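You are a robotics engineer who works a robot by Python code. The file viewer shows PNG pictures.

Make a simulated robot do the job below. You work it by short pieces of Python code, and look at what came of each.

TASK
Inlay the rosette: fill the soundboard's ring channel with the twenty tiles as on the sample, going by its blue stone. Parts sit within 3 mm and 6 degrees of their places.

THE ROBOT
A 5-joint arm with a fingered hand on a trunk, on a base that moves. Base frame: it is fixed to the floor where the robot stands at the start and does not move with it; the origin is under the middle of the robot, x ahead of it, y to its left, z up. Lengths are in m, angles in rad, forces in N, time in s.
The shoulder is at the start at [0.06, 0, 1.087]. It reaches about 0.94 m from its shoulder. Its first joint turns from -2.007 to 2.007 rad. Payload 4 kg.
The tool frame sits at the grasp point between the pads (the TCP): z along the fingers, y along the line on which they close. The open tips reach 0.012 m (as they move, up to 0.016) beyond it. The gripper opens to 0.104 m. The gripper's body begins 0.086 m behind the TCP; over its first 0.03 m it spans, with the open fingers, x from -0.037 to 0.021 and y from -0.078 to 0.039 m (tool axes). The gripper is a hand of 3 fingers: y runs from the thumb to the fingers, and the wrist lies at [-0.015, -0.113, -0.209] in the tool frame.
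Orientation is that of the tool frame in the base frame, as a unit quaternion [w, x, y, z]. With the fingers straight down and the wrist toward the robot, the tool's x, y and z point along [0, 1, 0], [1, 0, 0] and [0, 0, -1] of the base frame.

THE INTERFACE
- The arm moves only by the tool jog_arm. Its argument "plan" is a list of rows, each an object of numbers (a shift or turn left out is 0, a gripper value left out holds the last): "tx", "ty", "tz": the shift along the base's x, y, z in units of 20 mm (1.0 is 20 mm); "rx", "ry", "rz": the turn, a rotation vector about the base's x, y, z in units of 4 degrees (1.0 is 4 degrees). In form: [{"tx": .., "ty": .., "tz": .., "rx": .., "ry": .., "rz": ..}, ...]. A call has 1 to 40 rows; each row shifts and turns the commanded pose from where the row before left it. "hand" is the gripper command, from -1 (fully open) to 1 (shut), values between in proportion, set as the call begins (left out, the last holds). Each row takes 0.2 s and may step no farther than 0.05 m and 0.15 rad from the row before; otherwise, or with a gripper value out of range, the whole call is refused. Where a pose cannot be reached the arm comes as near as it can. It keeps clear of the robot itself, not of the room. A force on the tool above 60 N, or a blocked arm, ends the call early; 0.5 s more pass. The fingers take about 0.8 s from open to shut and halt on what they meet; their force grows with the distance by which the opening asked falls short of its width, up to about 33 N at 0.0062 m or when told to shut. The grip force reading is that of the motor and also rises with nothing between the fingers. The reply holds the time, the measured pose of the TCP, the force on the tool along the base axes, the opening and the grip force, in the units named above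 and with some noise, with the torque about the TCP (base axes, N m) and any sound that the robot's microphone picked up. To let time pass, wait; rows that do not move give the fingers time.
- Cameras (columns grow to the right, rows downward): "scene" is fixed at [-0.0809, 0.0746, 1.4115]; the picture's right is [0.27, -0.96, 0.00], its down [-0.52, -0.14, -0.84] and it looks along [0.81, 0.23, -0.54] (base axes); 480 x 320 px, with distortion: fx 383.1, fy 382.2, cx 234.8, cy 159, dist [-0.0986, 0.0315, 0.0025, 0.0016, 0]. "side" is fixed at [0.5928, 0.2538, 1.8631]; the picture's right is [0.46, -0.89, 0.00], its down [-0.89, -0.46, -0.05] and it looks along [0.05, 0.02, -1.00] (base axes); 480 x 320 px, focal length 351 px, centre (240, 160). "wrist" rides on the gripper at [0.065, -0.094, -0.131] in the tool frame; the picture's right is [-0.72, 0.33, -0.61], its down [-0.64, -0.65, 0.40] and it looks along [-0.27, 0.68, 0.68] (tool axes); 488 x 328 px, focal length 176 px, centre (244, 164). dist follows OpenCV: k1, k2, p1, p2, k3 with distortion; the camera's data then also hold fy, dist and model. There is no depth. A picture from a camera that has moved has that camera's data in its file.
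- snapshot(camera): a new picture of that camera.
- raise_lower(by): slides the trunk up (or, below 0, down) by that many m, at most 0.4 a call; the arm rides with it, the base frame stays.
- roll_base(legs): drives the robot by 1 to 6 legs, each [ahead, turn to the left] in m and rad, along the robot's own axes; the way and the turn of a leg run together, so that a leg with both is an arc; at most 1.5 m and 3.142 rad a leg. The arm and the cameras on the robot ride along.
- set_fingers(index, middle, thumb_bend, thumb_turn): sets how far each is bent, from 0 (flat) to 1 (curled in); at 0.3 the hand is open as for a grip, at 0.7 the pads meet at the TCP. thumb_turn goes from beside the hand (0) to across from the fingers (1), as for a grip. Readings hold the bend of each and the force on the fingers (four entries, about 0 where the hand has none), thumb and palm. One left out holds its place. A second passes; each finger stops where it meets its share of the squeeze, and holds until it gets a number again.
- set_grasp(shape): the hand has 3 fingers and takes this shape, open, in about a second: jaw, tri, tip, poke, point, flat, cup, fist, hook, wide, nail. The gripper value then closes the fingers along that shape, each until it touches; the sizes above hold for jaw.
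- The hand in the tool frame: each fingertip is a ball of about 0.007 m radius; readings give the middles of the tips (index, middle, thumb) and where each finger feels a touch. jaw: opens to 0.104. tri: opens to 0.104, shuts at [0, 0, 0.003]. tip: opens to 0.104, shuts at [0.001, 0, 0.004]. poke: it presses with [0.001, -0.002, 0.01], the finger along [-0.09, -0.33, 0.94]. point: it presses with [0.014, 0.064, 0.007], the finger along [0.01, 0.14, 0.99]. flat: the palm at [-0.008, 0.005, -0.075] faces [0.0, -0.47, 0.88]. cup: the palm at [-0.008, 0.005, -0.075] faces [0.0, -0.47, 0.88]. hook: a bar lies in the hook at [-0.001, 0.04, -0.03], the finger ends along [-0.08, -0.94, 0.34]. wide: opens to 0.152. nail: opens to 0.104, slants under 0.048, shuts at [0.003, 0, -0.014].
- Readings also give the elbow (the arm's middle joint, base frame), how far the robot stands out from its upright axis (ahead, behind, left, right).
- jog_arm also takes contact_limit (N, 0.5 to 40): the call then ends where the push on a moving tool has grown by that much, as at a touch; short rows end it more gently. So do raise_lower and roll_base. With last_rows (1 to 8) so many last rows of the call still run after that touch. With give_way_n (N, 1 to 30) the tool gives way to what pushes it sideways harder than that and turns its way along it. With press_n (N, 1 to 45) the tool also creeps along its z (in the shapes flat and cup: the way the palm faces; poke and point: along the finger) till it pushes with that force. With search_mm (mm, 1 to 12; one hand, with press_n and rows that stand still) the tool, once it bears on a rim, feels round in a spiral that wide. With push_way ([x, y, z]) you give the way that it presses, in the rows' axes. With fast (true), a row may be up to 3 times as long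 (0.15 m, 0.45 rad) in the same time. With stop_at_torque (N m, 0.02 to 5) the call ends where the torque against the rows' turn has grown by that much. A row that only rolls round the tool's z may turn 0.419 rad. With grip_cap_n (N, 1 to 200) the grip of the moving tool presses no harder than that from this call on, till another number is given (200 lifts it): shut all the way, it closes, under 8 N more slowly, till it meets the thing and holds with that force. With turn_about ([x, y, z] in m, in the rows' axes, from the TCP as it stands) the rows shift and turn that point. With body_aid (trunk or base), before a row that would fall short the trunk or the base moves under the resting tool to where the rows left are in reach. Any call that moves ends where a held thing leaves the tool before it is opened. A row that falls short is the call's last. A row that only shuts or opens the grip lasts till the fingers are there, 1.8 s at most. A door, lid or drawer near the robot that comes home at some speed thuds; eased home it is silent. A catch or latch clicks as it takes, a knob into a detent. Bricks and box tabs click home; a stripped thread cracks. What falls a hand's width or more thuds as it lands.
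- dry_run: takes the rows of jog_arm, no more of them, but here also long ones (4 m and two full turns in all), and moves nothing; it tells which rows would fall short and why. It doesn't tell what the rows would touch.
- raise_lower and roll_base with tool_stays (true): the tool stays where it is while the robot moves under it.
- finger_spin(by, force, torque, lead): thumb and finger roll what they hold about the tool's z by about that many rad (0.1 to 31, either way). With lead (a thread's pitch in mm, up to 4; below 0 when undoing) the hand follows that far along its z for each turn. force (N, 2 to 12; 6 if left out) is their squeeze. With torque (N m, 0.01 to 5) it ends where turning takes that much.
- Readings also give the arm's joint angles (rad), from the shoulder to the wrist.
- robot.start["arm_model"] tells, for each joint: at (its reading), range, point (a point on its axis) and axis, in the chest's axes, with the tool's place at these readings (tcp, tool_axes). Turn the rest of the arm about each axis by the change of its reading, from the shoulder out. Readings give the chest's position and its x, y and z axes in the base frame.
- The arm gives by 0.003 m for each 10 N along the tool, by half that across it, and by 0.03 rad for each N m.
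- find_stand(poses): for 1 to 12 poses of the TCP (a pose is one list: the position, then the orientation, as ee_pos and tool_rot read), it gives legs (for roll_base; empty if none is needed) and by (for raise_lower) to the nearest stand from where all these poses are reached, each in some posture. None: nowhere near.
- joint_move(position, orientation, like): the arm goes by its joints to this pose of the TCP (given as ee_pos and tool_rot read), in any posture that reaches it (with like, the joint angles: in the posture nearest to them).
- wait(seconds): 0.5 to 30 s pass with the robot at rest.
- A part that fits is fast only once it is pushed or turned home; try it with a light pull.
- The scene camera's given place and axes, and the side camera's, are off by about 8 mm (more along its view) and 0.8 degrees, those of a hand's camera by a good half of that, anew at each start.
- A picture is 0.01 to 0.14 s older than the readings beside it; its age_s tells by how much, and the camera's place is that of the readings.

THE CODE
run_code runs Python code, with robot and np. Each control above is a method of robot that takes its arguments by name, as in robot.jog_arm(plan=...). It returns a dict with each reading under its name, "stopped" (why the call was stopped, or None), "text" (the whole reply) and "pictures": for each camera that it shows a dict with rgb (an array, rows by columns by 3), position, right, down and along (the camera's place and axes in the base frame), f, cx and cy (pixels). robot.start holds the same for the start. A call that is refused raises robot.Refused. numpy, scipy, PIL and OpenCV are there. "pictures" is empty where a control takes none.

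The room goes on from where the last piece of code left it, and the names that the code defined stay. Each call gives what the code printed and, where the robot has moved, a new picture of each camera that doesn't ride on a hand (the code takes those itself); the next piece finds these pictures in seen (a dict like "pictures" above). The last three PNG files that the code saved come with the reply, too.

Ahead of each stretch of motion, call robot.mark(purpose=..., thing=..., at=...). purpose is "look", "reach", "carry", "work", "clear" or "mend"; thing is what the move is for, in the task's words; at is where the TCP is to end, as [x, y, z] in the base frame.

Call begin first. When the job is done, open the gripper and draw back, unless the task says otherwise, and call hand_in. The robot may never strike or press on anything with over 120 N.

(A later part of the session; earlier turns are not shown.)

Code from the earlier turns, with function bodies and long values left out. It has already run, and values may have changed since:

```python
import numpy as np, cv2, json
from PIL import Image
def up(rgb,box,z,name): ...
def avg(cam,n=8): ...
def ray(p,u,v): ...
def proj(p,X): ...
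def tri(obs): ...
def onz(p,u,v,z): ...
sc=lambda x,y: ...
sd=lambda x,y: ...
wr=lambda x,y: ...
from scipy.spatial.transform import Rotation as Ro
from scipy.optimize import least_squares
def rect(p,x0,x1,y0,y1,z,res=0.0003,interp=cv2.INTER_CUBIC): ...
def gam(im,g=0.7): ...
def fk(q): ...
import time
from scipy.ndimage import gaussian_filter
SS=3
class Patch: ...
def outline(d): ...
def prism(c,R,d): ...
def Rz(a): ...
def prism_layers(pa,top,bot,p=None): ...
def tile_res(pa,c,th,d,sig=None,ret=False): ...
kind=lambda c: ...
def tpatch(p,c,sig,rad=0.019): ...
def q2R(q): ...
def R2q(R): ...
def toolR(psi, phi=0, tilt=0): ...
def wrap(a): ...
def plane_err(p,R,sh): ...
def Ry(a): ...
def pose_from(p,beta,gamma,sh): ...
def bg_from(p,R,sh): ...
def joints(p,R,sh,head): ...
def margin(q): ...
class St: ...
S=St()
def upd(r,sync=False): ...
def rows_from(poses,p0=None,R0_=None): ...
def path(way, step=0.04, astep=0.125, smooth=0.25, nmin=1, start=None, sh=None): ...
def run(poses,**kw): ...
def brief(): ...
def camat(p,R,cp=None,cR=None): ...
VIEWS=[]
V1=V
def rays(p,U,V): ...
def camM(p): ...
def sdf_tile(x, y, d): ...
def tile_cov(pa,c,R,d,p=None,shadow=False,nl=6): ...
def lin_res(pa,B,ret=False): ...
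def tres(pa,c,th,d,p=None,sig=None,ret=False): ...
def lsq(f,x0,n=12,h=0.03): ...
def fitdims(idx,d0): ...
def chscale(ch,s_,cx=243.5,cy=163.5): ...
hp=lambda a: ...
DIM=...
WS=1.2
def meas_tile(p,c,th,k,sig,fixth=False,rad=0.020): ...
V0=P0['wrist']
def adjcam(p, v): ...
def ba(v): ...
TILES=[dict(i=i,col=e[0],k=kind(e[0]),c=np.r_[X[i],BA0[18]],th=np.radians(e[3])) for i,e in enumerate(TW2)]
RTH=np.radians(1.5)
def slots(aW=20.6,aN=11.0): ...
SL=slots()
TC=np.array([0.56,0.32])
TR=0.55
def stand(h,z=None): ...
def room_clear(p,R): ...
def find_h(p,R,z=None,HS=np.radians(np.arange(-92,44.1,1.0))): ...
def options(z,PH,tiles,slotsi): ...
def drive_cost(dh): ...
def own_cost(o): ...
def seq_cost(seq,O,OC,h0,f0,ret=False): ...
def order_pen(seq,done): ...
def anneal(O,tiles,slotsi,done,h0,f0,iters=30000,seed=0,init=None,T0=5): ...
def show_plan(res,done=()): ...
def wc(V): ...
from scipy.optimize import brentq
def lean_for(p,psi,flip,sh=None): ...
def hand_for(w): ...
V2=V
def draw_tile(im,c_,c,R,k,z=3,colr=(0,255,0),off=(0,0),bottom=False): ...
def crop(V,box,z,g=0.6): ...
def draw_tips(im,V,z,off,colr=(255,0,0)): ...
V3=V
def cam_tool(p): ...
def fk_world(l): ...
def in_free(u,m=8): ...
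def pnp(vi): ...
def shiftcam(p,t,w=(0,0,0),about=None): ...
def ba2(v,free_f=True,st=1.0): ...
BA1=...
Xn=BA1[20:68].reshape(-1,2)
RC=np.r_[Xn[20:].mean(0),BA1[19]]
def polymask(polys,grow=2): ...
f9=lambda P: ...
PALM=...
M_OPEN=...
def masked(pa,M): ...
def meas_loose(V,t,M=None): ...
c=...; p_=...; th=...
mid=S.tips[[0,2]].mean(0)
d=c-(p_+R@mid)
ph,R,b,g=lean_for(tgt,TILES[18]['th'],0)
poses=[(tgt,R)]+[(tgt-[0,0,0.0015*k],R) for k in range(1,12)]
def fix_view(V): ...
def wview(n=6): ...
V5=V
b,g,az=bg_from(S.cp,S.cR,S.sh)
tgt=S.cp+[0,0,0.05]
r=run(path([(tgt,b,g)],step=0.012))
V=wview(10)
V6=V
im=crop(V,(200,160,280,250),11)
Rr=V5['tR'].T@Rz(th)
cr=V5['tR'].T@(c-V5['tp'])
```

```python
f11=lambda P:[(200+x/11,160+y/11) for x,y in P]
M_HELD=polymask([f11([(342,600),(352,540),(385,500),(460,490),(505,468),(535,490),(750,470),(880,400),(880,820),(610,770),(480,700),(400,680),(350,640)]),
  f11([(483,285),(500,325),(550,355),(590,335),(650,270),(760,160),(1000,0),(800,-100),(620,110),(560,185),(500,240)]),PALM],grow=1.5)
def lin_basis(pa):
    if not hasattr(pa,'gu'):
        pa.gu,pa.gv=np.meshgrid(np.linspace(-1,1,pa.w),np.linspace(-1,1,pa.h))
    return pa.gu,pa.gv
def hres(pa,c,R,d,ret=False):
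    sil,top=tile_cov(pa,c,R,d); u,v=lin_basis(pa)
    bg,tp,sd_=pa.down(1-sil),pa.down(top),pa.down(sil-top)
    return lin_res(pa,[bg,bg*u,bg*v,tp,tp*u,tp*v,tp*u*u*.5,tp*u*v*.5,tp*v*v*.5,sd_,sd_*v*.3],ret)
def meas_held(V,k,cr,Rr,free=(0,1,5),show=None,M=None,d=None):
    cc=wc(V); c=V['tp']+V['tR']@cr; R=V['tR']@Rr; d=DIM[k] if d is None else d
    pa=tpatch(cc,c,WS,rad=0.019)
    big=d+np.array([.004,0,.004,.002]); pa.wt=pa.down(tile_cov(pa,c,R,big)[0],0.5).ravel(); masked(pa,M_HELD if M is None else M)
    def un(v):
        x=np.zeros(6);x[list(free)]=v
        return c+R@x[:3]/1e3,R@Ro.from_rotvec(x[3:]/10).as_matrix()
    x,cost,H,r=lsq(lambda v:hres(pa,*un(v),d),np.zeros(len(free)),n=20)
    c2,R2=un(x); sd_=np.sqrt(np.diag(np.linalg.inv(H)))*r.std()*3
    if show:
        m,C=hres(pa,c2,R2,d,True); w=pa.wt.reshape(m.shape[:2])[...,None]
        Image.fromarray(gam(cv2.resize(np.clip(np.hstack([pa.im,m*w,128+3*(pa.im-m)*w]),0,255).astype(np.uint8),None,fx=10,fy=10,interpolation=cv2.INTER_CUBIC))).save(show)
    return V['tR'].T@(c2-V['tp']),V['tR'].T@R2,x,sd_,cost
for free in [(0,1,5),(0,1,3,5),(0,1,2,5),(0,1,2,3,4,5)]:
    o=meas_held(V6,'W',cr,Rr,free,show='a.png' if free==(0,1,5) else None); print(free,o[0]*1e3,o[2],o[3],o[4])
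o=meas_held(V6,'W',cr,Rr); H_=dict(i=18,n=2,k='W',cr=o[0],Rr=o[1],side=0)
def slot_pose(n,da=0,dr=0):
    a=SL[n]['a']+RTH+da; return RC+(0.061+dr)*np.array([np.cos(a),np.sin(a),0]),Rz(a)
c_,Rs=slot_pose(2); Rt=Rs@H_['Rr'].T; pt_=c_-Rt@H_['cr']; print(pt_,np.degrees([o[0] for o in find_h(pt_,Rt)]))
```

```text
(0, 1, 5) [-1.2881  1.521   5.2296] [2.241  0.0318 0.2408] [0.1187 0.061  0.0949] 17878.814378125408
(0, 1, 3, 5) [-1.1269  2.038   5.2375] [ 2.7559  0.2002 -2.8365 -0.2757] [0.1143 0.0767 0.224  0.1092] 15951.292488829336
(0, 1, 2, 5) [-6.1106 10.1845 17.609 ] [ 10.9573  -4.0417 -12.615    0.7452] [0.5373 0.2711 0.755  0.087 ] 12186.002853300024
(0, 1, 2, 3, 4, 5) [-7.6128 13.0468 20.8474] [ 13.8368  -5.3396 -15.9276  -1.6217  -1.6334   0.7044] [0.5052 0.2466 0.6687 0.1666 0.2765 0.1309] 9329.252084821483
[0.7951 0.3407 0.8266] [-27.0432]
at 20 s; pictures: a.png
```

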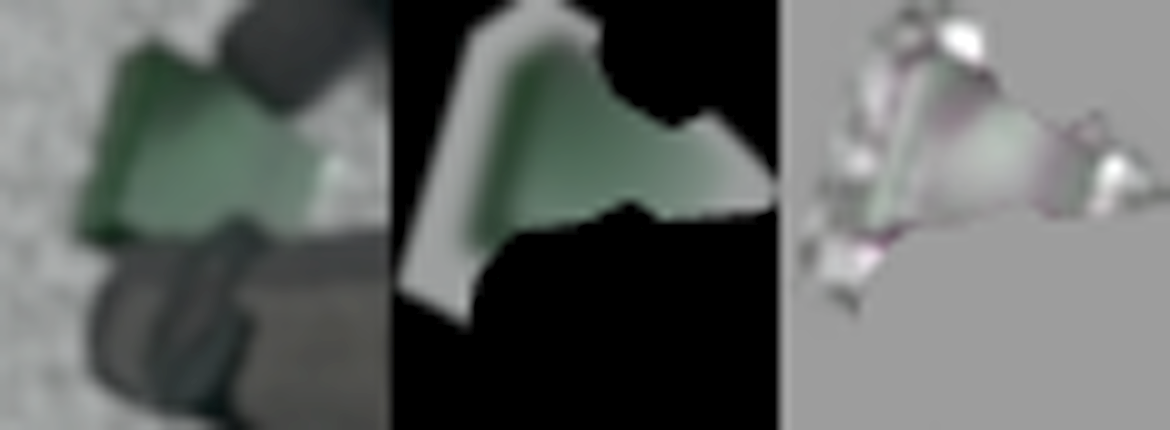

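```python
from scipy.special import erf
from scipy.ndimage import map_coordinates
def edge_test(V,A,B,hw=5):
    A=np.array(A,float);B=np.array(B,float);t=(B-A)/np.linalg.norm(B-A);n=np.array([-t[1],t[0]])
    yy,xx=np.mgrid[0:328,0:488]; P=np.stack([xx+.5,yy+.5],-1)-A; s_=P@t/np.linalg.norm(B-A);d=P@n; m=(s_>0)&(s_<1)&(np.abs(d)<hw)
    y=V['f32'][m][:,1];s_=s_[m];d=d[m]
    for g in (1.0,1.5,2.2):
        f=lambda v:((np.abs(v[0])**g)+(np.abs(v[1]+v[6]*s_)**g-np.abs(v[0])**g)*.5*(1+erf((d-v[2]-v[3]*s_-v[5]*s_*s_)/v[4]/1.414)))**(1/g)-y
        r=least_squares(f,[y[d<-3].mean(),y[d>3].mean(),0,0,1.2,0,0]); print(g,r.x.round(2),r.fun.std().round(2))
    return
edge_test(V6,(276,245),(268,244),4) if False else None
print('palm/wall');edge_test(V0,(345,119),(400,127))
print('thumb/mat');edge_test(V6,(246,224.5),(254,229.5),4)
print('guitar/board');edge_test(V1,(165,64),(195,87))
print('mat/floor');edge_test(V1,(160,318),(200,283))
```

```text
palm/wall
1.0 [171.56  86.83   1.03   6.84   0.95  -5.02 -25.12] 24.22
1.5 [171.55  87.11   0.93   6.78   0.93  -5.02 -24.09] 24.22
2.2 [171.55  87.42   0.81   6.72   0.89  -5.02 -22.81] 24.23
thumb/mat
1.0 [ 36.02 147.68   1.85  -5.23   0.84   4.62 -41.94] 10.19
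1.5 [ 36.02 148.21   2.02  -5.27   0.83   4.61 -42.43] 10.15
2.2 [ 36.03 148.91   2.24  -5.31   0.81   4.6  -43.14] 10.1
guitar/board
1.0 [147.28  50.93  -2.21   4.29   0.58  -1.75  -2.84] 8.92
1.5 [147.36  50.93  -2.29   4.29   0.57  -1.76  -2.87] 8.89
2.2 [147.46  50.93  -2.41   4.29   0.56  -1.76  -2.9 ] 8.84
mat/floor
1.0 [139.31  53.98  -1.82  -5.19   0.73   0.49  28.06] 4.87
1.5 [139.54  53.99  -1.92  -5.16   0.73   0.5   28.05] 4.86
2.2 [139.85  54.01  -2.06  -5.11   0.72   0.52  28.05] 4.85
at 20 s; pictures: none, as the robot has not moved
```

```python
def edge_test(V,A,B,hw=4.5,search=6):
    A=np.array(A,float);B=np.array(B,float);L=np.linalg.norm(B-A);t=(B-A)/L;n=np.array([-t[1],t[0]])
    G=V['f32'][...,1]; ss=np.linspace(0,1,25); ds=np.arange(-search,search,.1); e=[]
    for s_ in ss:
        P=A+t*s_*L+ds[:,None]*n; pr=map_coordinates(G,[P[:,1]-.5,P[:,0]-.5],order=3,mode='nearest'); e.append(ds[np.argmax(np.abs(np.gradient(pr)))])
    pf=np.polyfit(ss,e,2)
    yy,xx=np.mgrid[0:328,0:488]; P=np.stack([xx+.5,yy+.5],-1)-A; s_=P@t/L;d=P@n-np.polyval(pf,s_); m=(s_>0)&(s_<1)&(np.abs(d)<hw)
    y=G[m];s_=s_[m]-.5;d=d[m]
    for g in (1.0,1.6,2.2):
        f=lambda v:((np.abs(v[0]+v[7]*s_)**g)+(np.abs(v[1]+v[6]*s_)**g-np.abs(v[0]+v[7]*s_)**g)*.5*(1+erf((d-v[2]-v[3]*s_-v[5]*s_*s_)/v[4]/1.414)))**(1/g)-y
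        r=least_squares(f,[y[d<-3].mean(),y[d>3].mean(),0,0,1.2,0,0,0]); print(' ',g,r.x[:5].round(2),r.fun.std().round(2))
print('palm/wall');edge_test(V0,(405,128),(450,133))
print('palm/wall');edge_test(V1,(420,130),(450,133))
print('thumb/mat');edge_test(V6,(257,228),(268,233),3.5,4)
print('guitar/board');edge_test(V1,(172,70),(195,87))
print('guitar/board');edge_test(V0,(45,105),(20,68)) 
print('mat/floor');edge_test(V1,(160,318),(200,283),search=8)
```

```text
palm/wall
  1.0 [173.3   95.92  -0.39  -0.57   0.39] 16.22
  1.6 [173.35  95.92  -0.43  -0.56   0.39] 16.22
  2.2 [173.41  95.91  -0.47  -0.54   0.39] 16.21
palm/wall
  1.0 [172.15  50.5   -0.29  -0.24   0.61] 9.97
  1.6 [172.24  50.48  -0.41  -0.25   0.59] 9.91
  2.2 [172.31  50.46  -0.52  -0.26   0.58] 9.85
thumb/mat
  1.0 [26.1  72.85  0.67 -0.58  1.34] 4.41
  1.6 [26.34 72.87  0.9  -0.29  1.29] 4.45
  2.2 [26.56 72.86  1.1  -0.06  1.24] 4.48
guitar/board
  1.0 [147.37  47.91  -0.3   -0.05   0.58] 8.41
  1.6 [147.46  47.9   -0.4   -0.05   0.57] 8.36
  2.2 [147.54  47.89  -0.5   -0.04   0.56] 8.31
guitar/board
  1.0 [66.31 38.86 -0.4  -3.51  2.38] 3.11
  1.6 [66.48 36.5  -0.3  -1.16  2.58] 3.01
  2.2 [66.65 35.29 -0.47  1.    2.61] 2.91
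mat/floor
  1.0 [139.56  67.16  -0.13  -0.05   0.76] 4.57
  1.6 [139.6   67.2   -0.22   0.     0.75] 4.57
  2.2 [139.64  67.24  -0.32   0.05   0.74] 4.56
at 20 s; pictures: none, as the robot has not moved
```

```python
print(V1['f32'][124:140,430:436,1].round().astype(int).T)
print(V1['f32'][72:86,176:184,1].round().astype(int).T)
print(V6['f32'][208:218,224:238,1].round().astype(int))
Image.fromarray(cv2.resize(gam(V6['rgb'][170:240,215:275]),None,fx=14,fy=14,interpolation=cv2.INTER_NEAREST)).save('a.png')
```

```text
[[165 166 166 166 168 168 168 172 161 104  38  39  56  56  51  48]
 [166 166 167 168 168 169 170 174 162 107  43  37  57  58  52  49]
 [167 168 168 169 169 169 170 174 164 116  53  35  56  59  53  50]
 [168 168 169 169 170 170 171 174 166 126  66  35  54  59  54  50]
 [169 169 170 170 171 171 172 174 171 143  84  38  53  59  55  51]
 [170 171 171 172 172 172 172 174 175 155  96  38  47  59  56  52]]
[[ 69  34  35  49  57  60  62  62  63  64  64  65  66  66]
 [109  64  33  37  50  57  60  61  62  62  63  64  65  66]
 [142 105  58  30  38  52  58  60  60  61  62  63  64  65]
 [155 137  99  54  31  41  52  58  60  61  61  62  63  64]
 [156 154 136  94  48  32  43  53  58  60  61  62  63  64]
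 [150 155 152 128  88  47  33  44  54  59  61  62  64  64]
 [144 149 153 148 126  83  41  33  46  56  61  62  63  64]
 [140 142 147 152 146 118  72  34  35  49  58  61  63  63]]
[[127 132 142 144 144 144 141 123  86  51  38  39  38  38]
 [131 132 131 128 128 134 129  99  57  37  39  42  43  42]
 [131 130 126 118 115 120 112  75  39  35  42  47  49  47]
 [121 124 126 124 118 114  96  59  34  38  46  50  51  46]
 [118 120 125 126 125 117  86  47  34  42  49  51  48  40]
 [122 122 124 127 130 123  84  42  36  44  49  50  46  33]
 [126 126 126 129 135 127  84  39  39  46  49  49  43  31]
 [134 135 131 134 142 132  87  41  41  48  49  47  40  30]
 [136 137 134 132 141 133  91  46  41  48  49  46  37  30]
 [132 132 125 121 128 125  90  48  38  46  50  46  37  31]]
at 20 s; pictures: a.png
```

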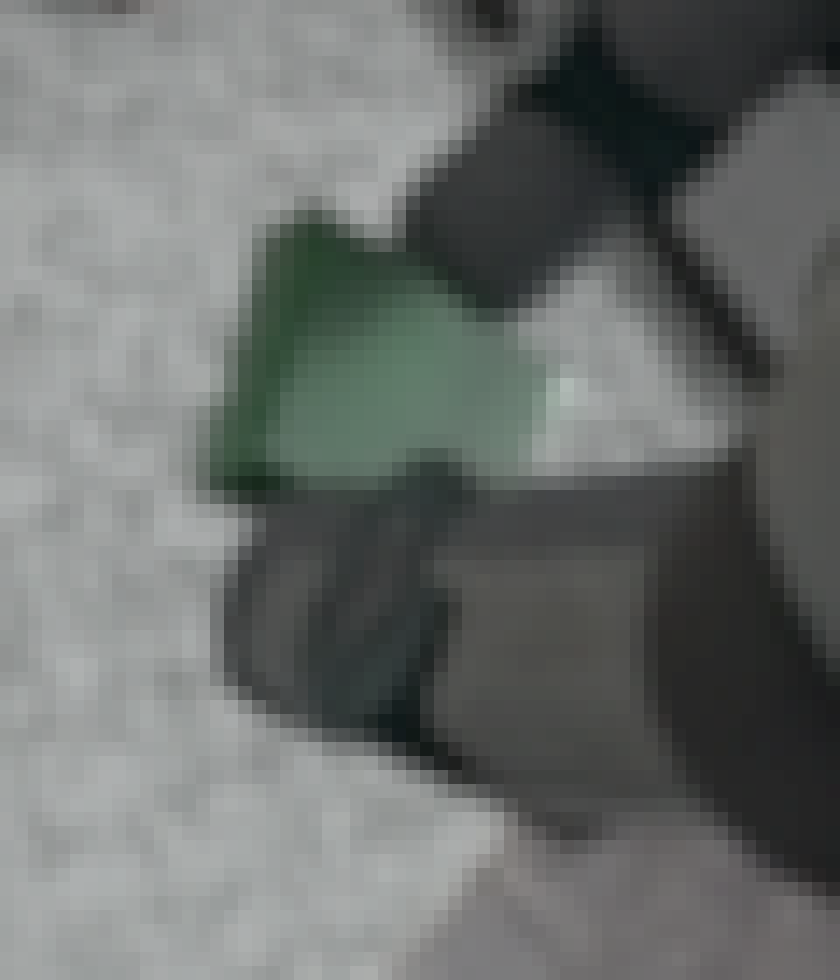

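```python
YCC=np.array([[.299,.587,.114],[-.1687,-.3313,.5],[.5,-.4187,-.0813]]); YCCi=np.linalg.inv(YCC)
PSF=dict(sl=0.85,a=0.5,s2=1.3,sc=1.3); LW=0.5
def lin_fit(pa,layers,ret=False,psf=None):
    # layers: list of (supersampled coverage, [pixel-level multipliers])
    psf=psf or PSF; BL=[];BC=[]
    for cov,mults in layers:
        c=cov.astype(np.float32); g=cv2.GaussianBlur(c,(0,0),psf['sl']*SS,borderType=cv2.BORDER_REPLICATE)
        l=cv2.resize(g,(pa.w,pa.h),interpolation=cv2.INTER_AREA); l2=l+psf['a']*(l-cv2.GaussianBlur(l,(0,0),psf['s2'],borderType=cv2.BORDER_REPLICATE))
        ch=cv2.GaussianBlur(l,(0,0),np.sqrt(max(psf['sc']**2-psf['sl']**2,.04)),borderType=cv2.BORDER_REPLICATE)
        for m in mults: BL.append((l2*m).ravel());BC.append((ch*m).ravel())
    if not hasattr(pa,'ycc'): pa.ycc=pa.im.reshape(-1,3)@YCC.T
    w=pa.wt[:,None]; out=[];Cs=[]
    for B,Y in ((BL,pa.ycc[:,:1]),(BC,pa.ycc[:,1:])):
        B=np.stack(B,1).astype(np.float64); Bw=B*w
        C=np.linalg.solve(Bw.T@Bw+1e-2*np.eye(B.shape[1]),Bw.T@(Y*w)); out.append(B@C);Cs.append(C)
    m=np.hstack(out)
    if ret: return (m@YCCi.T).reshape(pa.im.shape),np.hstack(Cs)@YCCi.T
    r=((m-pa.ycc)*[LW,1.5,1.5]*w).ravel()
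    return r/(1+(r/8)**2)**.25
def tres(pa,c,th,d,p=None,sig=None,ret=False,psf=None):
    sil,top,sh_,ao=tile_cov(pa,np.array(c),Rz(th),d,p,True); bg=1-sil; u,v=lin_basis(pa)
    return lin_fit(pa,[(bg,[1,u,v]),(bg*sh_,[1]),(bg*ao,[1]),(top,[1,u,v]),(sil-top,[1,.3*u,.3*v])],ret,psf)
def hres(pa,c,R,d,ret=False):
    sil,top=tile_cov(pa,c,R,d); u,v=lin_basis(pa)
    return lin_fit(pa,[(1-sil,[1,u,v]),(top,[1,u,v,u*u*.3,u*v*.3,v*v*.3]),(sil-top,[1,v*.3])],ret)
def fitdims(items,d0,fitpsf=False):
    P=[]
    for V,i in items:
        c,th=meas_loose(V,TILES[i]); P.append((masked(tpatch(wc(V),c,WS,rad=0.018),M_OPEN),c,th))
    def f(v):
        d=d0+np.array([v[0]/1e3,v[1]/50,v[2]/1e3,v[3]/1e3]); psf=dict(PSF,sl=PSF['sl']+v[4]/5*fitpsf,a=PSF['a']+v[5]/2*fitpsf,sc=PSF['sc']+v[6]/5*fitpsf)
        return np.concatenate([tres(pa,c+[v[7+3*n]/1e3,v[8+3*n]/1e3,0],th+v[9+3*n]/10,d,psf=psf) for n,(pa,c,th) in enumerate(P)]+[v[4:7]])
    x,c,H,r=lsq(f,np.zeros(7+3*len(P)),n=10)
    d=d0+np.array([x[0]/1e3,x[1]/50,x[2]/1e3,x[3]/1e3])
    print('L %.2f ang %.1f w %.2f t %.2f'%(2e3*d[0],2*np.degrees(d[1]),2e3*d[2],1e3*d[3]),'psf',PSF['sl']+x[4]/5,PSF['a']+x[5]/2,PSF['sc']+x[6]/5,round(c))
    return d
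t0=time.time()
for it in ([(V2,i) for i in (3,4,8,10,6)],[(V3,i) for i in (4,8,10,6,15)],[(V2,12),(V2,16),(V3,12),(V2,14)],[(V6,i) for i in (3,4,8,10,6)]): fitdims(it,DIM['W'],True)
for it in ([(V2,i) for i in (1,9,13,7)],[(V3,i) for i in (1,9,13,7)],[(V2,5),(V2,17),(V3,5),(V2,11)]): fitdims(it,DIM['N'],True)
print(time.time()-t0)
```

```text
L 20.57 ang 20.8 w 20.62 t 7.76 psf 0.7843531168794481 -0.6296900635632627 1.2714639503078127 57053
L 20.38 ang 20.2 w 20.75 t 7.77 psf 1.262413825970642 -0.5208257794404982 1.2999995451746114 60645
L 19.99 ang 22.8 w 20.78 t 8.91 psf 1.3937333237354779 -0.9466656979015393 1.3000000000000556 43732
L 20.41 ang 20.6 w 20.53 t 7.73 psf 0.7352761053351748 -0.6160682473423731 1.226223637859976 47694
L 20.82 ang 10.8 w 10.56 t 7.88 psf 0.6214896045577749 -0.667107922070749 1.314135292443124 36583
L 20.74 ang 11.6 w 10.42 t 7.99 psf 0.6915800666821998 -0.62205965992262 1.3343742031903982 47663
L 20.15 ang 7.5 w 11.30 t 8.15 psf 0.7935447654347964 -0.6149686041938978 1.8158090159206222 33154
73.22793579101562
at 20 s; pictures: none, as the robot has not moved
```

```python
PSF=dict(sl=1.0,a=0.0,s2=1.3,sc=1.3)
DIM={'W':np.array([.0104,np.radians(10.3),.01045,.008]),'N':np.array([.0104,np.radians(5.5),.0053,.008]),'S':np.array([.0105,np.radians(3.5),.004,.008])}
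def leg_step(P,s_,a,u=1.0):
    s_*=u;a*=u; k=s_*np.sinc(a/2/np.pi); return np.array([P[0]+k*np.cos(P[2]+a/2),P[1]+k*np.sin(P[2]+a/2),P[2]+a])
def base_now(): return np.array([S.ch[0],S.ch[1],S.head])
def sweep(legs,P=None):
    P=base_now() if P is None else P; out=[P]
    for s_,a in legs:
        out+=[leg_step(P,s_,a,u) for u in np.linspace(0,1,16)[1:]]; P=out[-1]
    return np.array(out)
def base_clear(P):
    dx=max(.425-P[0],0,P[0]-.48);dy=max(.205-P[1],0,P[1]-.26)
    ex=max(.41-P[0],0);ey=max(.171-P[1],0)
    return min(np.hypot(dx,dy)-.326,.714-P[1]-.326,np.hypot(ex,ey)-.20)
def ride(p,R,P0_,P1):
    Q=Rz(P1[2]-P0_[2]); return Q@(p-[P0_[0],P0_[1],0])+[P1[0],P1[1],0],Q@R
def sh_of(P): return np.array([P[0]+.06*np.cos(P[2]),P[1]+.06*np.sin(P[2]),S.sh[2]])
def plan_legs(p,R,h,dh=0.0,verbose=True):
    # legs that put the shoulder in the plane of pose (p,R), close to the circle
    P=base_now(); flip=abs(bg_from(p,R,stand(h)[1])[1])>1.8; best=None
    def resid(legs):
        E=sweep(legs)[-1]; d=E[:2]-TC; hh=np.arctan2(d[0],-d[1])
        return np.array([plane_err(p,R,sh_of(E))/0.001,(np.linalg.norm(d)-TR)/0.012,wrap(E[2]-hh-dh)/0.05,wrap(hh-h)/0.3])
    d=P[:2]-TC; h0=np.arctan2(d[0],-d[1]); s0=TR*(h-h0); a0_=wrap(h+dh-P[2])
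    cands=[(lambda v:[(v[0],v[1])],[s0,a0_],0),(lambda v:[(0,v[2]),(v[0],v[1])],[s0,h-h0,wrap(h0-P[2])],3),(lambda v:[(v[0],v[1]),(0,v[2])],[s0,h-h0,dh],3),
           (lambda v:[(v[0]/2,v[1]),(v[0]/2,v[2])],[s0,a0_/2,a0_/2],3.5),(lambda v:[(0,v[2]),(v[0],v[1]),(0,v[3])],[s0,h-h0,wrap(h0-P[2]),dh],7)]
    for mk,v0,pen in cands:
        r=least_squares(lambda v:np.r_[resid(mk(v)),[0.3*l[1] for l in mk(v)]],v0); legs=mk(r.x); sw=sweep(legs); E=sw[-1]
        cl=min(base_clear(Q) for Q in sw); q=joints(p,R,sh_of(E),E[2]); mg=margin(q)
        c=2*r.cost+pen+(100 if cl<min(0.025,base_clear(P)-0.002) else 0)+(100 if mg<0.03 else 0)
        if best is None or c<best[0]: best=(c,legs,E,cl,mg)
    if verbose: print('legs',np.round(best[1],3).tolist(),'end',best[2][:2],round(np.degrees(best[2][2]),1),'clear %.3f margin %.2f cost %.1f'%(best[3],best[4],best[0]))
    return [[float(a),float(b)] for a,b in best[1]],best[2],best[0]
cr=cr.copy(); cr0=np.array([-.0027,.0035,.008])
o=meas_held(V6,'W',cr0,Rr,show='a.png'); print(o[0]*1e3,o[2],o[3],o[4]); H_=dict(i=18,n=2,k='W',cr=o[0],Rr=o[1],side=0)
c_,Rs=slot_pose(2); Rt=Rs@H_['Rr'].T; pt_=c_-Rt@H_['cr']; hs=find_h(pt_,Rt); print(np.degrees(hs[0][0]))
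legs,E,cst=plan_legs(pt_,Rt,hs[0][0])
print([ (ride(S.p,S.R,base_now(),Q)[0][:2].round(2).tolist(),round(room_clear(*ride(S.p,S.R,base_now(),Q)),2)) for Q in sweep(legs)[::5]])
```

```text
[-1.8706  3.2758  8.0406] [-0.2343  0.8269  0.493 ] [0.0849 0.0531 0.0752] 3715.762603968107
-29.022817662365018
legs [[0.0, -0.501], [0.335, -0.006]] end [ 0.2932 -0.1609] -29.0 clear 0.058 margin 0.61 cost 3.0
[([0.51, 0.22], np.float64(0.25)), ([0.54, 0.13], np.float64(0.32)), ([0.56, 0.04], np.float64(0.31)), ([0.55, -0.05], np.float64(0.31)), ([0.65, -0.11], np.float64(0.21)), ([0.75, -0.16], np.float64(0.11)), ([0.85, -0.22], np.float64(0.03))]
at 20 s; pictures: a.png
```

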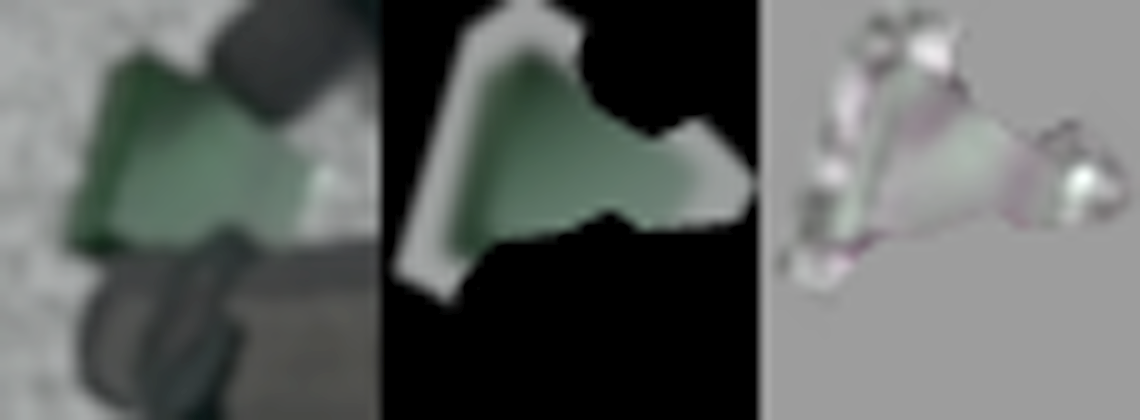

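```python
def drive(legs):
    P=base_now(); E=sweep(legs)[-1]
    r=robot.roll_base(legs=legs); cp,cR=S.cp,S.cR; upd(r); Q=base_now()
    S.cp,S.cR=ride(cp,cR,P,Q)
    print('drove: off by mm',np.round((Q[:2]-E[:2])*1e3,1),'deg',round(np.degrees(Q[2]-E[2]),2),'stopped',r['stopped']); return r
robot.mark(purpose='carry',thing='green tile',at=ride(S.p,S.R,base_now(),E)[0].tolist())
r=drive(legs); brief(); print(r['text'])
V=wview(4); print(V['tp'],V['fk']); Image.fromarray(crop(V,(0,0,488,328),2)).save('a.png')
```

```text
drove: off by mm [-5.6 -1.5] deg -0.85 stopped None
t 23.9 p [ 0.8407 -0.2299  0.8651] err mm [-1.2  1.8 -0.2] rot err deg [-0.04 -0.17  0.29] F [ 0.2 -0.4 -0.1] w 0.0143 ff 5.0
clock: 23.9
ee_pos: [0.8407, -0.2299, 0.8651]
tool_rot: [-0.014, 0.765, 0.644, 0.019]
wrist_force: [0.2, -0.4, -0.1]
wrist_torque: [0.0, -0.01, -0.02]
grip_width: 0.0143
finger_force: 5.0
shape: tip
bend: [0.63, 0.99, 0.65, 1.0]
finger forces: [5.3, 0.1, 0.1, 0.1, 5.1, 0.0]
fingertips: [[-0.0004, 0.0157, 0.0043], [-0.0087, -0.0018, -0.0571], [0.0007, -0.0165, 0.0028]]
touch: [[-0.0005, 0.0107, 0.004], -, [-0.0012, -0.011, 0.0044]]
joint angles: [-0.414, 0.485, 0.0, 2.176, 0.0, -0.169, 0.079]
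elbow: [0.5291, -0.2143, 1.3698]
trunk travel left (down, up): [-0.6, 0.39]
robot x, y, heading: [0.2832, -0.1639, -0.524]
stands out: [0.561, 0.286, 0.326, 0.326]
chest position: [0.2876, -0.1624, 1.0865]
chest axes: [[0.8671, -0.4982, 0.0005], [0.4982, 0.8671, -0.0001], [-0.0004, 0.0003, 1.0]]
[ 0.8408 -0.2276  0.8657] [ 0.8424 -0.2287  0.8644]
at 24 s; pictures: scene, side, a.png
```

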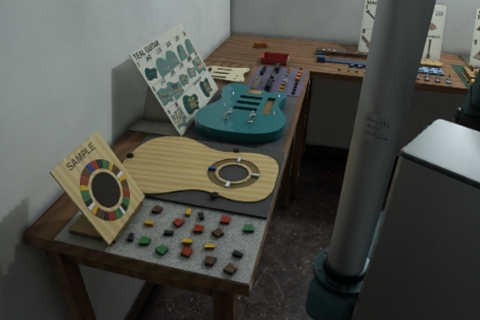

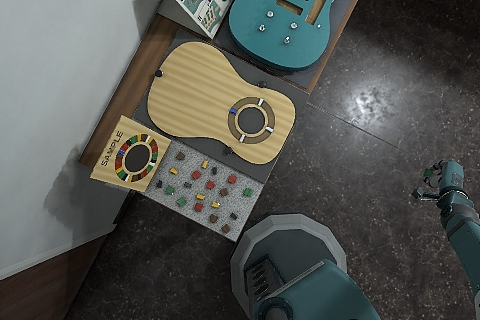

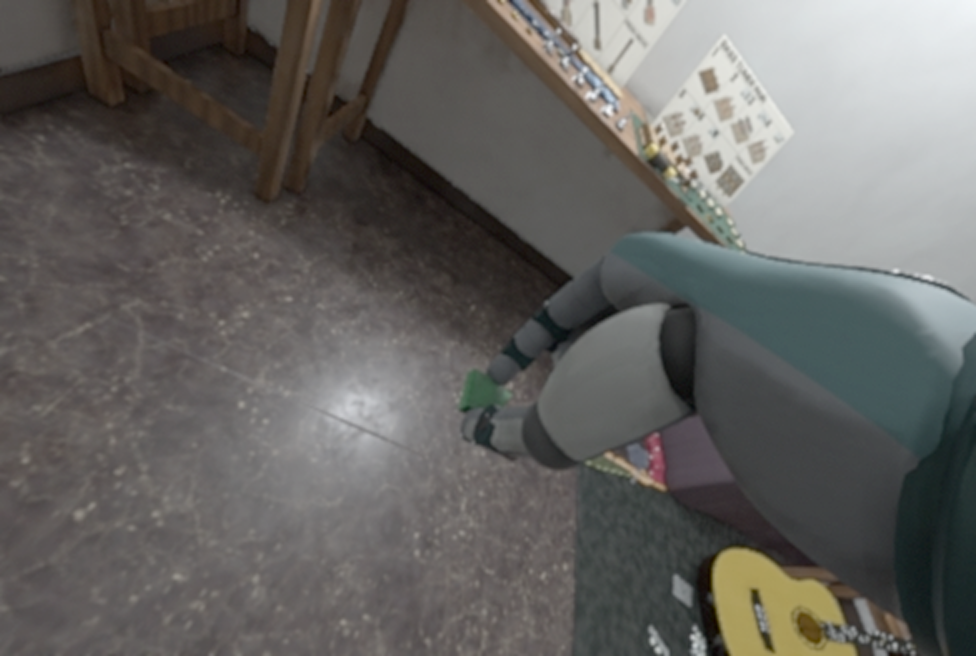

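```python
def Rx(a): return Ro.from_rotvec([a,0,0]).as_matrix()
def pose_for_tile(c,a,H,sh=None):
    sh=S.sh if sh is None else sh
    def P(e):
        R=Rz(a)@Rx(e)@H['Rr'].T; return c-R@H['cr'],R
    e=brentq(lambda e:plane_err(*P(e),sh),-.5,.5); p,R=P(e); b,g,_=bg_from(p,R,sh)
    return p,R,b,g,e
c_,Rs=slot_pose(2); a=SL[2]['a']+RTH
p,R,b,g,e=pose_for_tile(c_+[0,0,0.028],a,H_); print(p,np.degrees(e))
mid=np.array([0.80,0.15,0.872])
poses=path([(mid,b,g),(p,b,g)],step=0.045,astep=0.12,smooth=0.4); print(len(poses),min(room_clear(*x) for x in poses))
robot.mark(purpose='carry',thing='green tile',at=p.tolist())
r=run(poses); brief()
V=wview(10); V7=V; print(V['tp'],V['fk'],S.cp)
def draw_ring(im,cc,C,z=3,off=(0,0),rs=(.0405,.050,.072),zt=None,colr=(0,255,255)):
    a=np.linspace(0,2*np.pi,120)
    for r_ in rs:
        u=(proj(cc,np.c_[C[0]+r_*np.cos(a),C[1]+r_*np.sin(a),np.full(120,zt)])-off)*z-.5
        cv2.polylines(im,[np.round(u*16).astype(np.int32)],True,colr,1,cv2.LINE_AA,4)
Image.fromarray(crop(V,(0,0,488,328),3)).save('a.png')
Image.fromarray(gam(rect(wc(V),0.67,0.85,0.21,0.39,0.818,0.00016))).save('b.png')
```

```text
[0.7935 0.3398 0.8575] -0.1728822742711386
14 0.02766091366140068
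t 27.3 p [0.7918 0.3424 0.8564] err mm [-1.7  2.6 -1.1] rot err deg [ 0.11 -0.06  0.01] F [ 0.5 -0.2  1.4] w 0.0143 ff 5.1
[0.7925 0.3428 0.8579] [0.793  0.3419 0.8564] [0.7935 0.3398 0.8575]
at 27 s; pictures: scene, side, a.png, b.png
```

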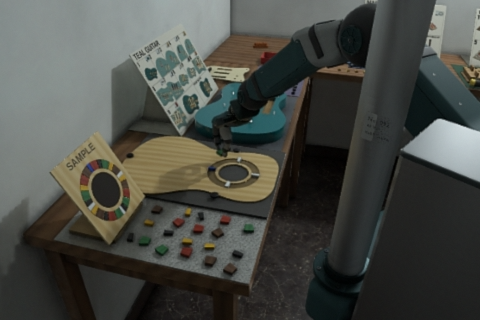

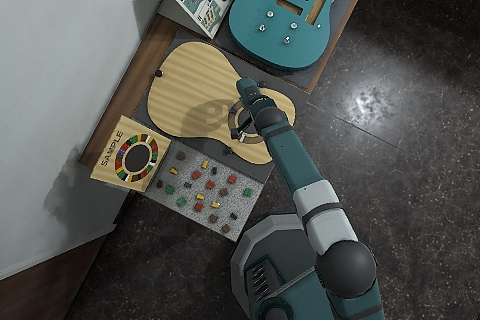

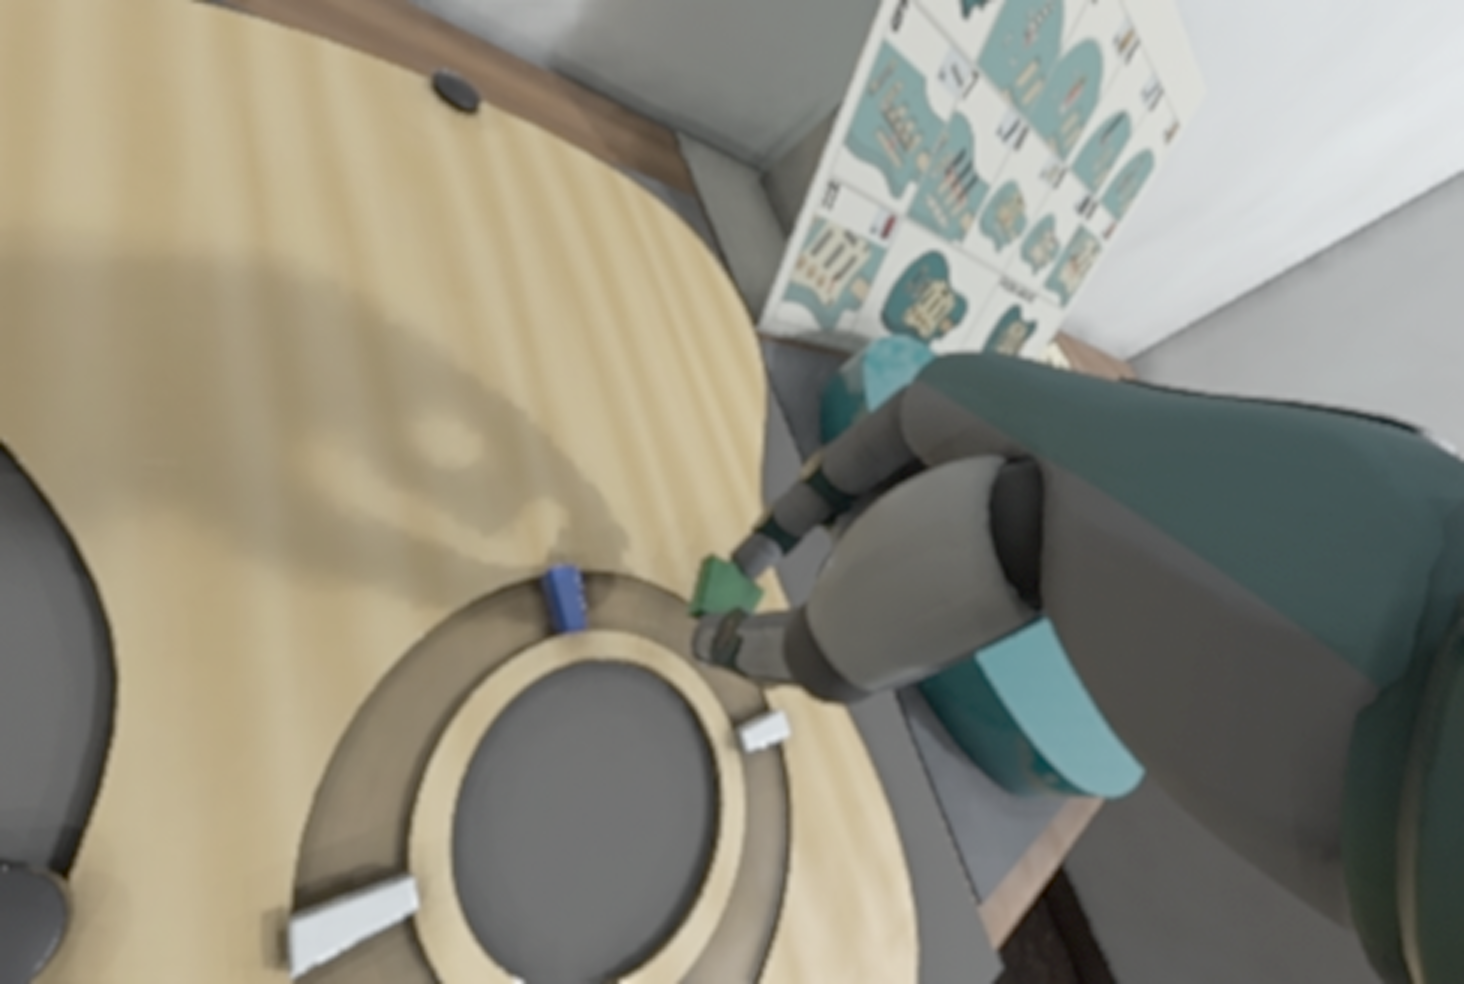

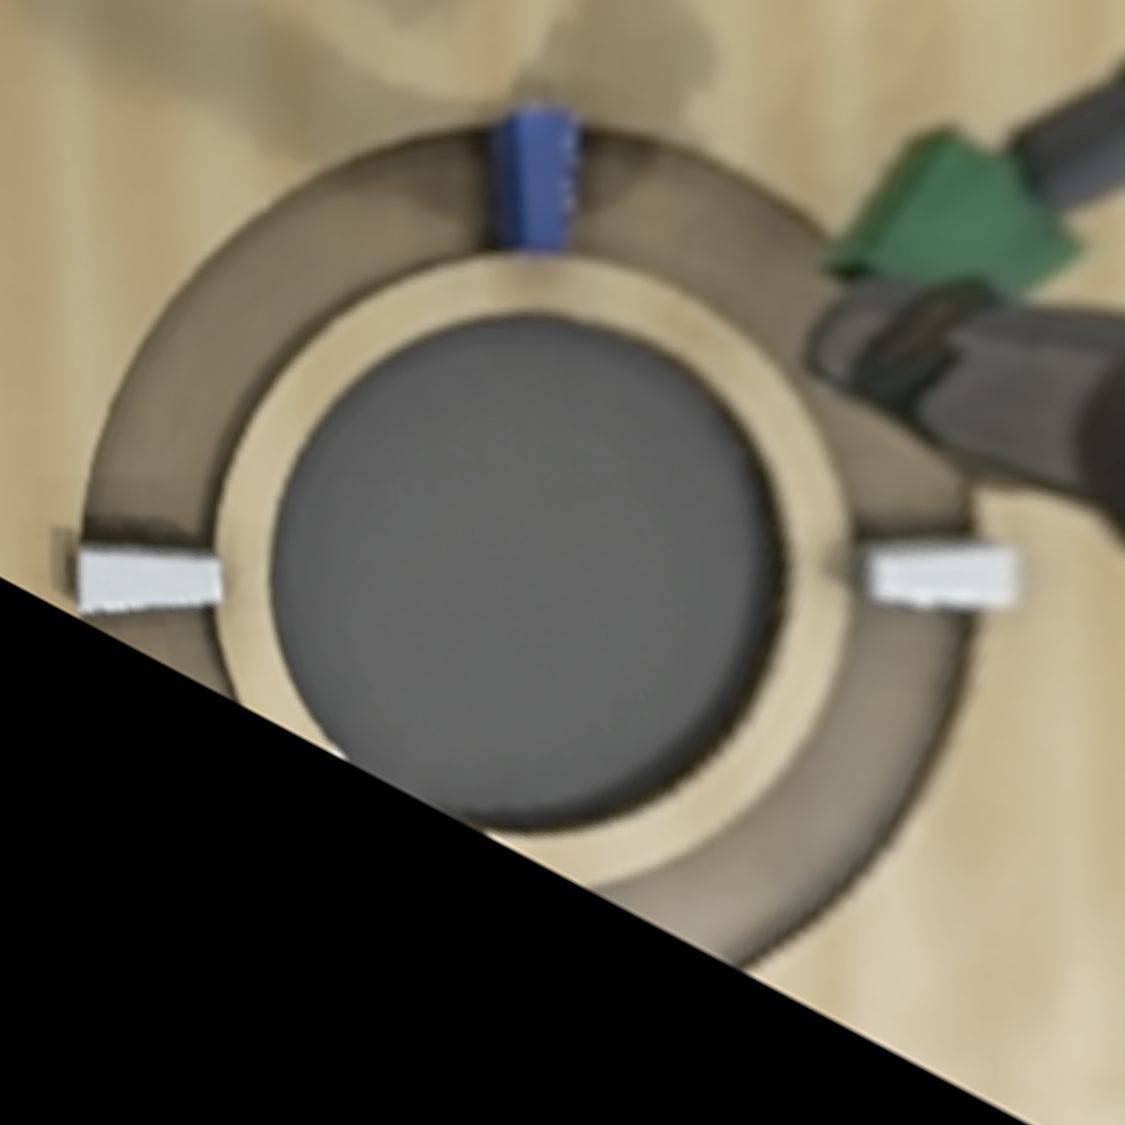

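```python
def luma(V):
    if 'Y' not in V: V['Y']=V['f32']@YCC[0]
    return V['Y']
def edge_pts(V,cc,P,N,pol,rng=2.5,M=None):
    # P: 3D points on an edge, N: 3D normals toward the side that is brighter (pol=+1); returns found pixel, pixel normal, strength
    u=proj(cc,P); T=np.cross(N,[0,0,1.]); t=proj(cc,P+T*1e-4)-u; t/=np.linalg.norm(t,axis=1)[:,None]; n=np.c_[-t[:,1],t[:,0]]
    n*=np.sign(np.sum(n*(proj(cc,P+N*1e-4)-u),1))[:,None]
    ds=np.arange(-rng,rng+.01,.1); Y=luma(V); pr=0
    for k in(-.8,0,.8):
        Q=u[:,None]+k*t[:,None]+ds[None,:,None]*n[:,None]; pr=pr+map_coordinates(Y,[Q[...,1]-.5,Q[...,0]-.5],order=3,mode='nearest')/3
    g=gaussian_filter(np.gradient(pr,.1,axis=1)*pol,(0,3)); k=g.argmax(1); ok=(k>2)&(k<len(ds)-3); k=np.clip(k,1,len(ds)-2); i=np.arange(len(P))
    den=g[i,k-1]-2*g[i,k]+g[i,k+1]; off=ds[k]+.1*.5*(g[i,k-1]-g[i,k+1])/np.where(den==0,-1,den)
    q=u+off[:,None]*n; ok&=(u[:,0]>4)&(u[:,0]<484)&(u[:,1]>4)&(u[:,1]<324)&(g[i,k]>6)
    if M is not None:
        Me=cv2.erode(M.astype(np.float32),np.ones((5,5))); ok&=Me[np.clip(u[:,1].astype(int),0,327),np.clip(u[:,0].astype(int),0,487)]>.9
    return q,n,g[i,k],ok
RAD=np.array([.0413,.051,.0716]); ZB=0.818; CH=0.003; TT=0.008
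PLACED={}
def occluded(cc,P,C,zb,extra=(),m=0.002):
    # is the sight line from P to the camera blocked by a stone or a laid tile?
    items=[(C+0.0613*np.array([np.cos(RTH+k*np.pi/2),np.sin(RTH+k*np.pi/2)]),RTH+k*np.pi/2,'S') for k in range(4)]
    items+=[(C+v['xy'],v['th'],SL[n]['k']) for n,v in PLACED.items()]
    D=cc['position']-P; occ=np.zeros(len(P),bool)
    for h in np.linspace(0,TT-CH+.0005,4):
        Q=(P+D*(h/D[:,2])[:,None])[:,:2]
        for c,th,k in items:
            L=(Q-c)@Rz(th)[:2,:2]; occ|=sdf_tile(L[:,0],L[:,1],DIM[k])<m
    for c,R,k in extra:
        for z in(-.004,0,.004):
            L=(P+D*((c[2]+z-P[:,2])/D[:,2])[:,None]-c)@R; occ|=sdf_tile(L[:,0],L[:,1],DIM[k])<m+.002
    return occ
def ring_edges(V,cc,C,zb,rad,extra=(),rng=2.5,M=None,na=180):
    a=np.linspace(0,2*np.pi,na,endpoint=False); U=np.c_[np.cos(a),np.sin(a),0*a]; out=[]
    for j,(r_,sg) in enumerate(zip(rad,(1,-1,1))):
        P=np.r_[C,zb]+r_*U; q,n,g,ok=edge_pts(V,cc,P,U*sg,1,rng,M_HELD if M is None else M); ok&=~occluded(cc,P,C,zb,extra)
        out.append((np.full(ok.sum(),j),U[ok],q[ok],n[ok],g[ok]))
    return [np.concatenate(x) for x in zip(*out)]
def ring_res(cc,E,C,zb,rad):
    j,U,q,n,g=E; return np.sum((proj(cc,np.r_[C,zb]+np.array(rad)[j][:,None]*U)-q)*n,1)
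V=V7; cc=wc(V); C=np.array([0.67+528*.00016,0.39-572*.00016]); rad=RAD.copy(); tl=np.zeros(2)
held=[(V['tp']+V['tR']@H_['cr'],V['tR']@H_['Rr'],'W')]
for it in range(3):
    E=ring_edges(V,shiftcam(cc,[0,0,0],[*tl,0]),C,ZB,rad,held)
    r=least_squares(lambda v:ring_res(shiftcam(cc,[0,0,0],[v[5],v[6],0]),E,v[:2]/1e3,ZB,v[2:5]/1e3),np.r_[C*1e3,rad*1e3,tl],loss='soft_l1',f_scale=.2)
    C=r.x[:2]/1e3;rad=r.x[2:5]/1e3;tl=r.x[5:]; print(r.x,len(r.fun),r.fun.std())
import matplotlib; matplotlib.use('Agg'); import matplotlib.pyplot as plt
plt.figure(figsize=(12,4))
for j in range(3): m=E[0]==j; plt.plot(np.degrees(np.arctan2(E[1][m,1],E[1][m,0])),r.fun[m],'.',label=str(j))
plt.legend();plt.grid();plt.savefig('a.png');plt.close()
Image.fromarray(crop(V,(80,270,160,328),16)).save('b.png');Image.fromarray(crop(V,(170,175,280,270),12)).save('c.png')
```

```text
[755.1489 297.3092  41.9546  50.9077  72.4742  -0.1333   0.0033] 359 0.1274777612342623
[755.0891 297.2853  41.9506  50.9018  72.462   -0.143    0.02  ] 352 0.1326265249241886
[755.0891 297.285   41.9506  50.9018  72.462   -0.143    0.0201] 352 0.13258875945166193
Traceback (most recent call last):
  File "code34", line 47, in <module>
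    import matplotlib; matplotlib.use('Agg'); import matplotlib.pyplot as plt
    ^^^^^^^^^^^^^^^^^
ModuleNotFoundError: No module named 'matplotlib'
at 27 s; pictures: none, as the robot has not moved
```

```python
RAD=np.array([.04195,.0509,.07246]); RMID=0.0617
def ring_fit(V,C0,zb0,extra=(),M=None,tilt=True,verbose=True):
    cc=wc(V); v=np.r_[C0*1e3,zb0*1e3,0,0]
    for it,rng in enumerate((4,2.5,2)):
        cam=lambda v:shiftcam(cc,[0,0,0],[v[3],v[4],0],about=V['tp'])
        E=ring_edges(V,cam(v),v[:2]/1e3,v[2]/1e3,RAD,extra,rng,M)
        r=least_squares(lambda v:np.r_[ring_res(cam(v),E,v[:2]/1e3,v[2]/1e3,RAD),v[3:]/(.25 if tilt else .001)*.2],v,loss='cauchy',f_scale=.25); v=r.x
    if verbose: print('ring',v.round(2),'n',len(r.fun),'mad',np.median(np.abs(r.fun)).round(3),'sd',(np.sqrt(np.diag(np.linalg.inv(r.jac.T@r.jac)))*.3).round(2))
    return v[:2]/1e3,v[2]/1e3,cam(v)
C7,zb7,cc=ring_fit(V7,C,ZB,held)
for V in (V0,V1,V2,V3): ring_fit(V,RC[:2],ZB,M=M_OPEN*polymask([[(250,150),(300,110),(320,150),(270,175)]]) if V is V1 else M_OPEN)
def sres(pa,c,th,d,zb,C,ret=False):
    # a piece in the channel: only the part over the board's top counts as a side
    sil,top=tile_cov(pa,c,Rz(th),d); u,v=lin_basis(pa)
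    if not hasattr(pa,'bgl'):
        D=pa.D@camM(pa.p).T; o=pa.p['position']; P=o[:2]+D[...,:2]*((zb-o[2])/D[...,2])[...,None]; r_=np.linalg.norm(P-C,axis=-1)
        pa.bgl=np.clip(.5-(np.abs(r_-(RAD[1]+RAD[2])/2)-(RAD[2]-RAD[1])/2)/0.0004,0,1)
    ch=pa.bgl; side=(sil-top)*np.maximum(ch,tile_cov(pa,c+[0,0,(zb-c[2]+d[3]/2)/2],Rz(th),d*[1,1,1,0]+[0,0,0,c[2]+d[3]/2-zb],nl=4)[0]); bg=1-top-side
    return lin_fit(pa,[(bg*ch,[1,u,v]),(bg*(1-ch),[1,u,v]),(top,[1,u,v]),(side,[1,.3*u,.3*v])],ret)
ims=[]
for k in (0,1,2):
    a=RTH+k*np.pi/2; c=np.r_[C7+RMID*np.array([np.cos(a),np.sin(a)]),zb7+0.0015]
    pa=tpatch(cc,c,WS,rad=0.02); pa.wt=pa.down(tile_cov(pa,c,Rz(a),DIM['S']+[.003,0,.003,.003])[0],.5).ravel(); masked(pa,M_HELD)
    def un(v): aa=a+v[0]/60; return np.r_[C7+RMID*np.array([np.cos(aa),np.sin(aa)]),zb7+0.0015+v[1]/1e3],aa,DIM['S']+np.array([v[2]/1e3,0,v[3]/1e3,0])
    x,cst,H,r=lsq(lambda v:sres(pa,*un(v),zb7,C7),np.zeros(4),n=20); c,aa,d=un(x); print(k,'angle',np.degrees(aa)-90*k,'top over board',(c[2]+.004-zb7)*1e3,'L,w',d[0]*2e3,d[2]*2e3)
    im=crop(V7,pa.box,12); draw_tile(im,cc,c,Rz(aa),'S',12,off=pa.box[:2]); ims.append(cv2.resize(im,(450,450)))
Image.fromarray(np.hstack(ims)).save('a.png')
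o=meas_held(V7,'W',H_['cr'],H_['Rr'],show='b.png'); print(o[0]*1e3,o[2],o[3])
```

```text
ring [755.13 297.62 818.1   -0.14   0.01] n 354 mad 0.069 sd [0.08 0.1  0.14 0.11 0.12]
ring [758.02 300.   815.27   0.17   0.04] n 486 mad 0.134 sd [0.36 0.37 0.96 0.11 0.11]
ring [756.62 296.63 818.89   0.16  -0.21] n 245 mad 0.132 sd [1.94 0.78 2.23 0.27 0.23]
ring [763.16 298.56 816.09   0.15   0.24] n 398 mad 0.151 sd [0.67 0.16 0.74 0.1  0.1 ]
ring [762.42 297.51 816.47   0.15  -0.02] n 402 mad 0.188 sd [0.64 0.16 0.61 0.1  0.09]
0 angle 0.29035959803735983 top over board 5.875139890145653 L,w 22.691619148829908 8.836513383745224
1 angle 0.24131418069644894 top over board 5.4711346944193995 L,w 22.231649878686188 8.373730176544795
2 angle -0.4065539630263686 top over board 12.014667817277003 L,w 21.134429285161524 7.633277928145671
[-2.0141  3.6158  8.0319] [ 0.3353 -0.1563  0.1871] [0.0846 0.0702 0.0794]
at 27 s; pictures: a.png, b.png
```

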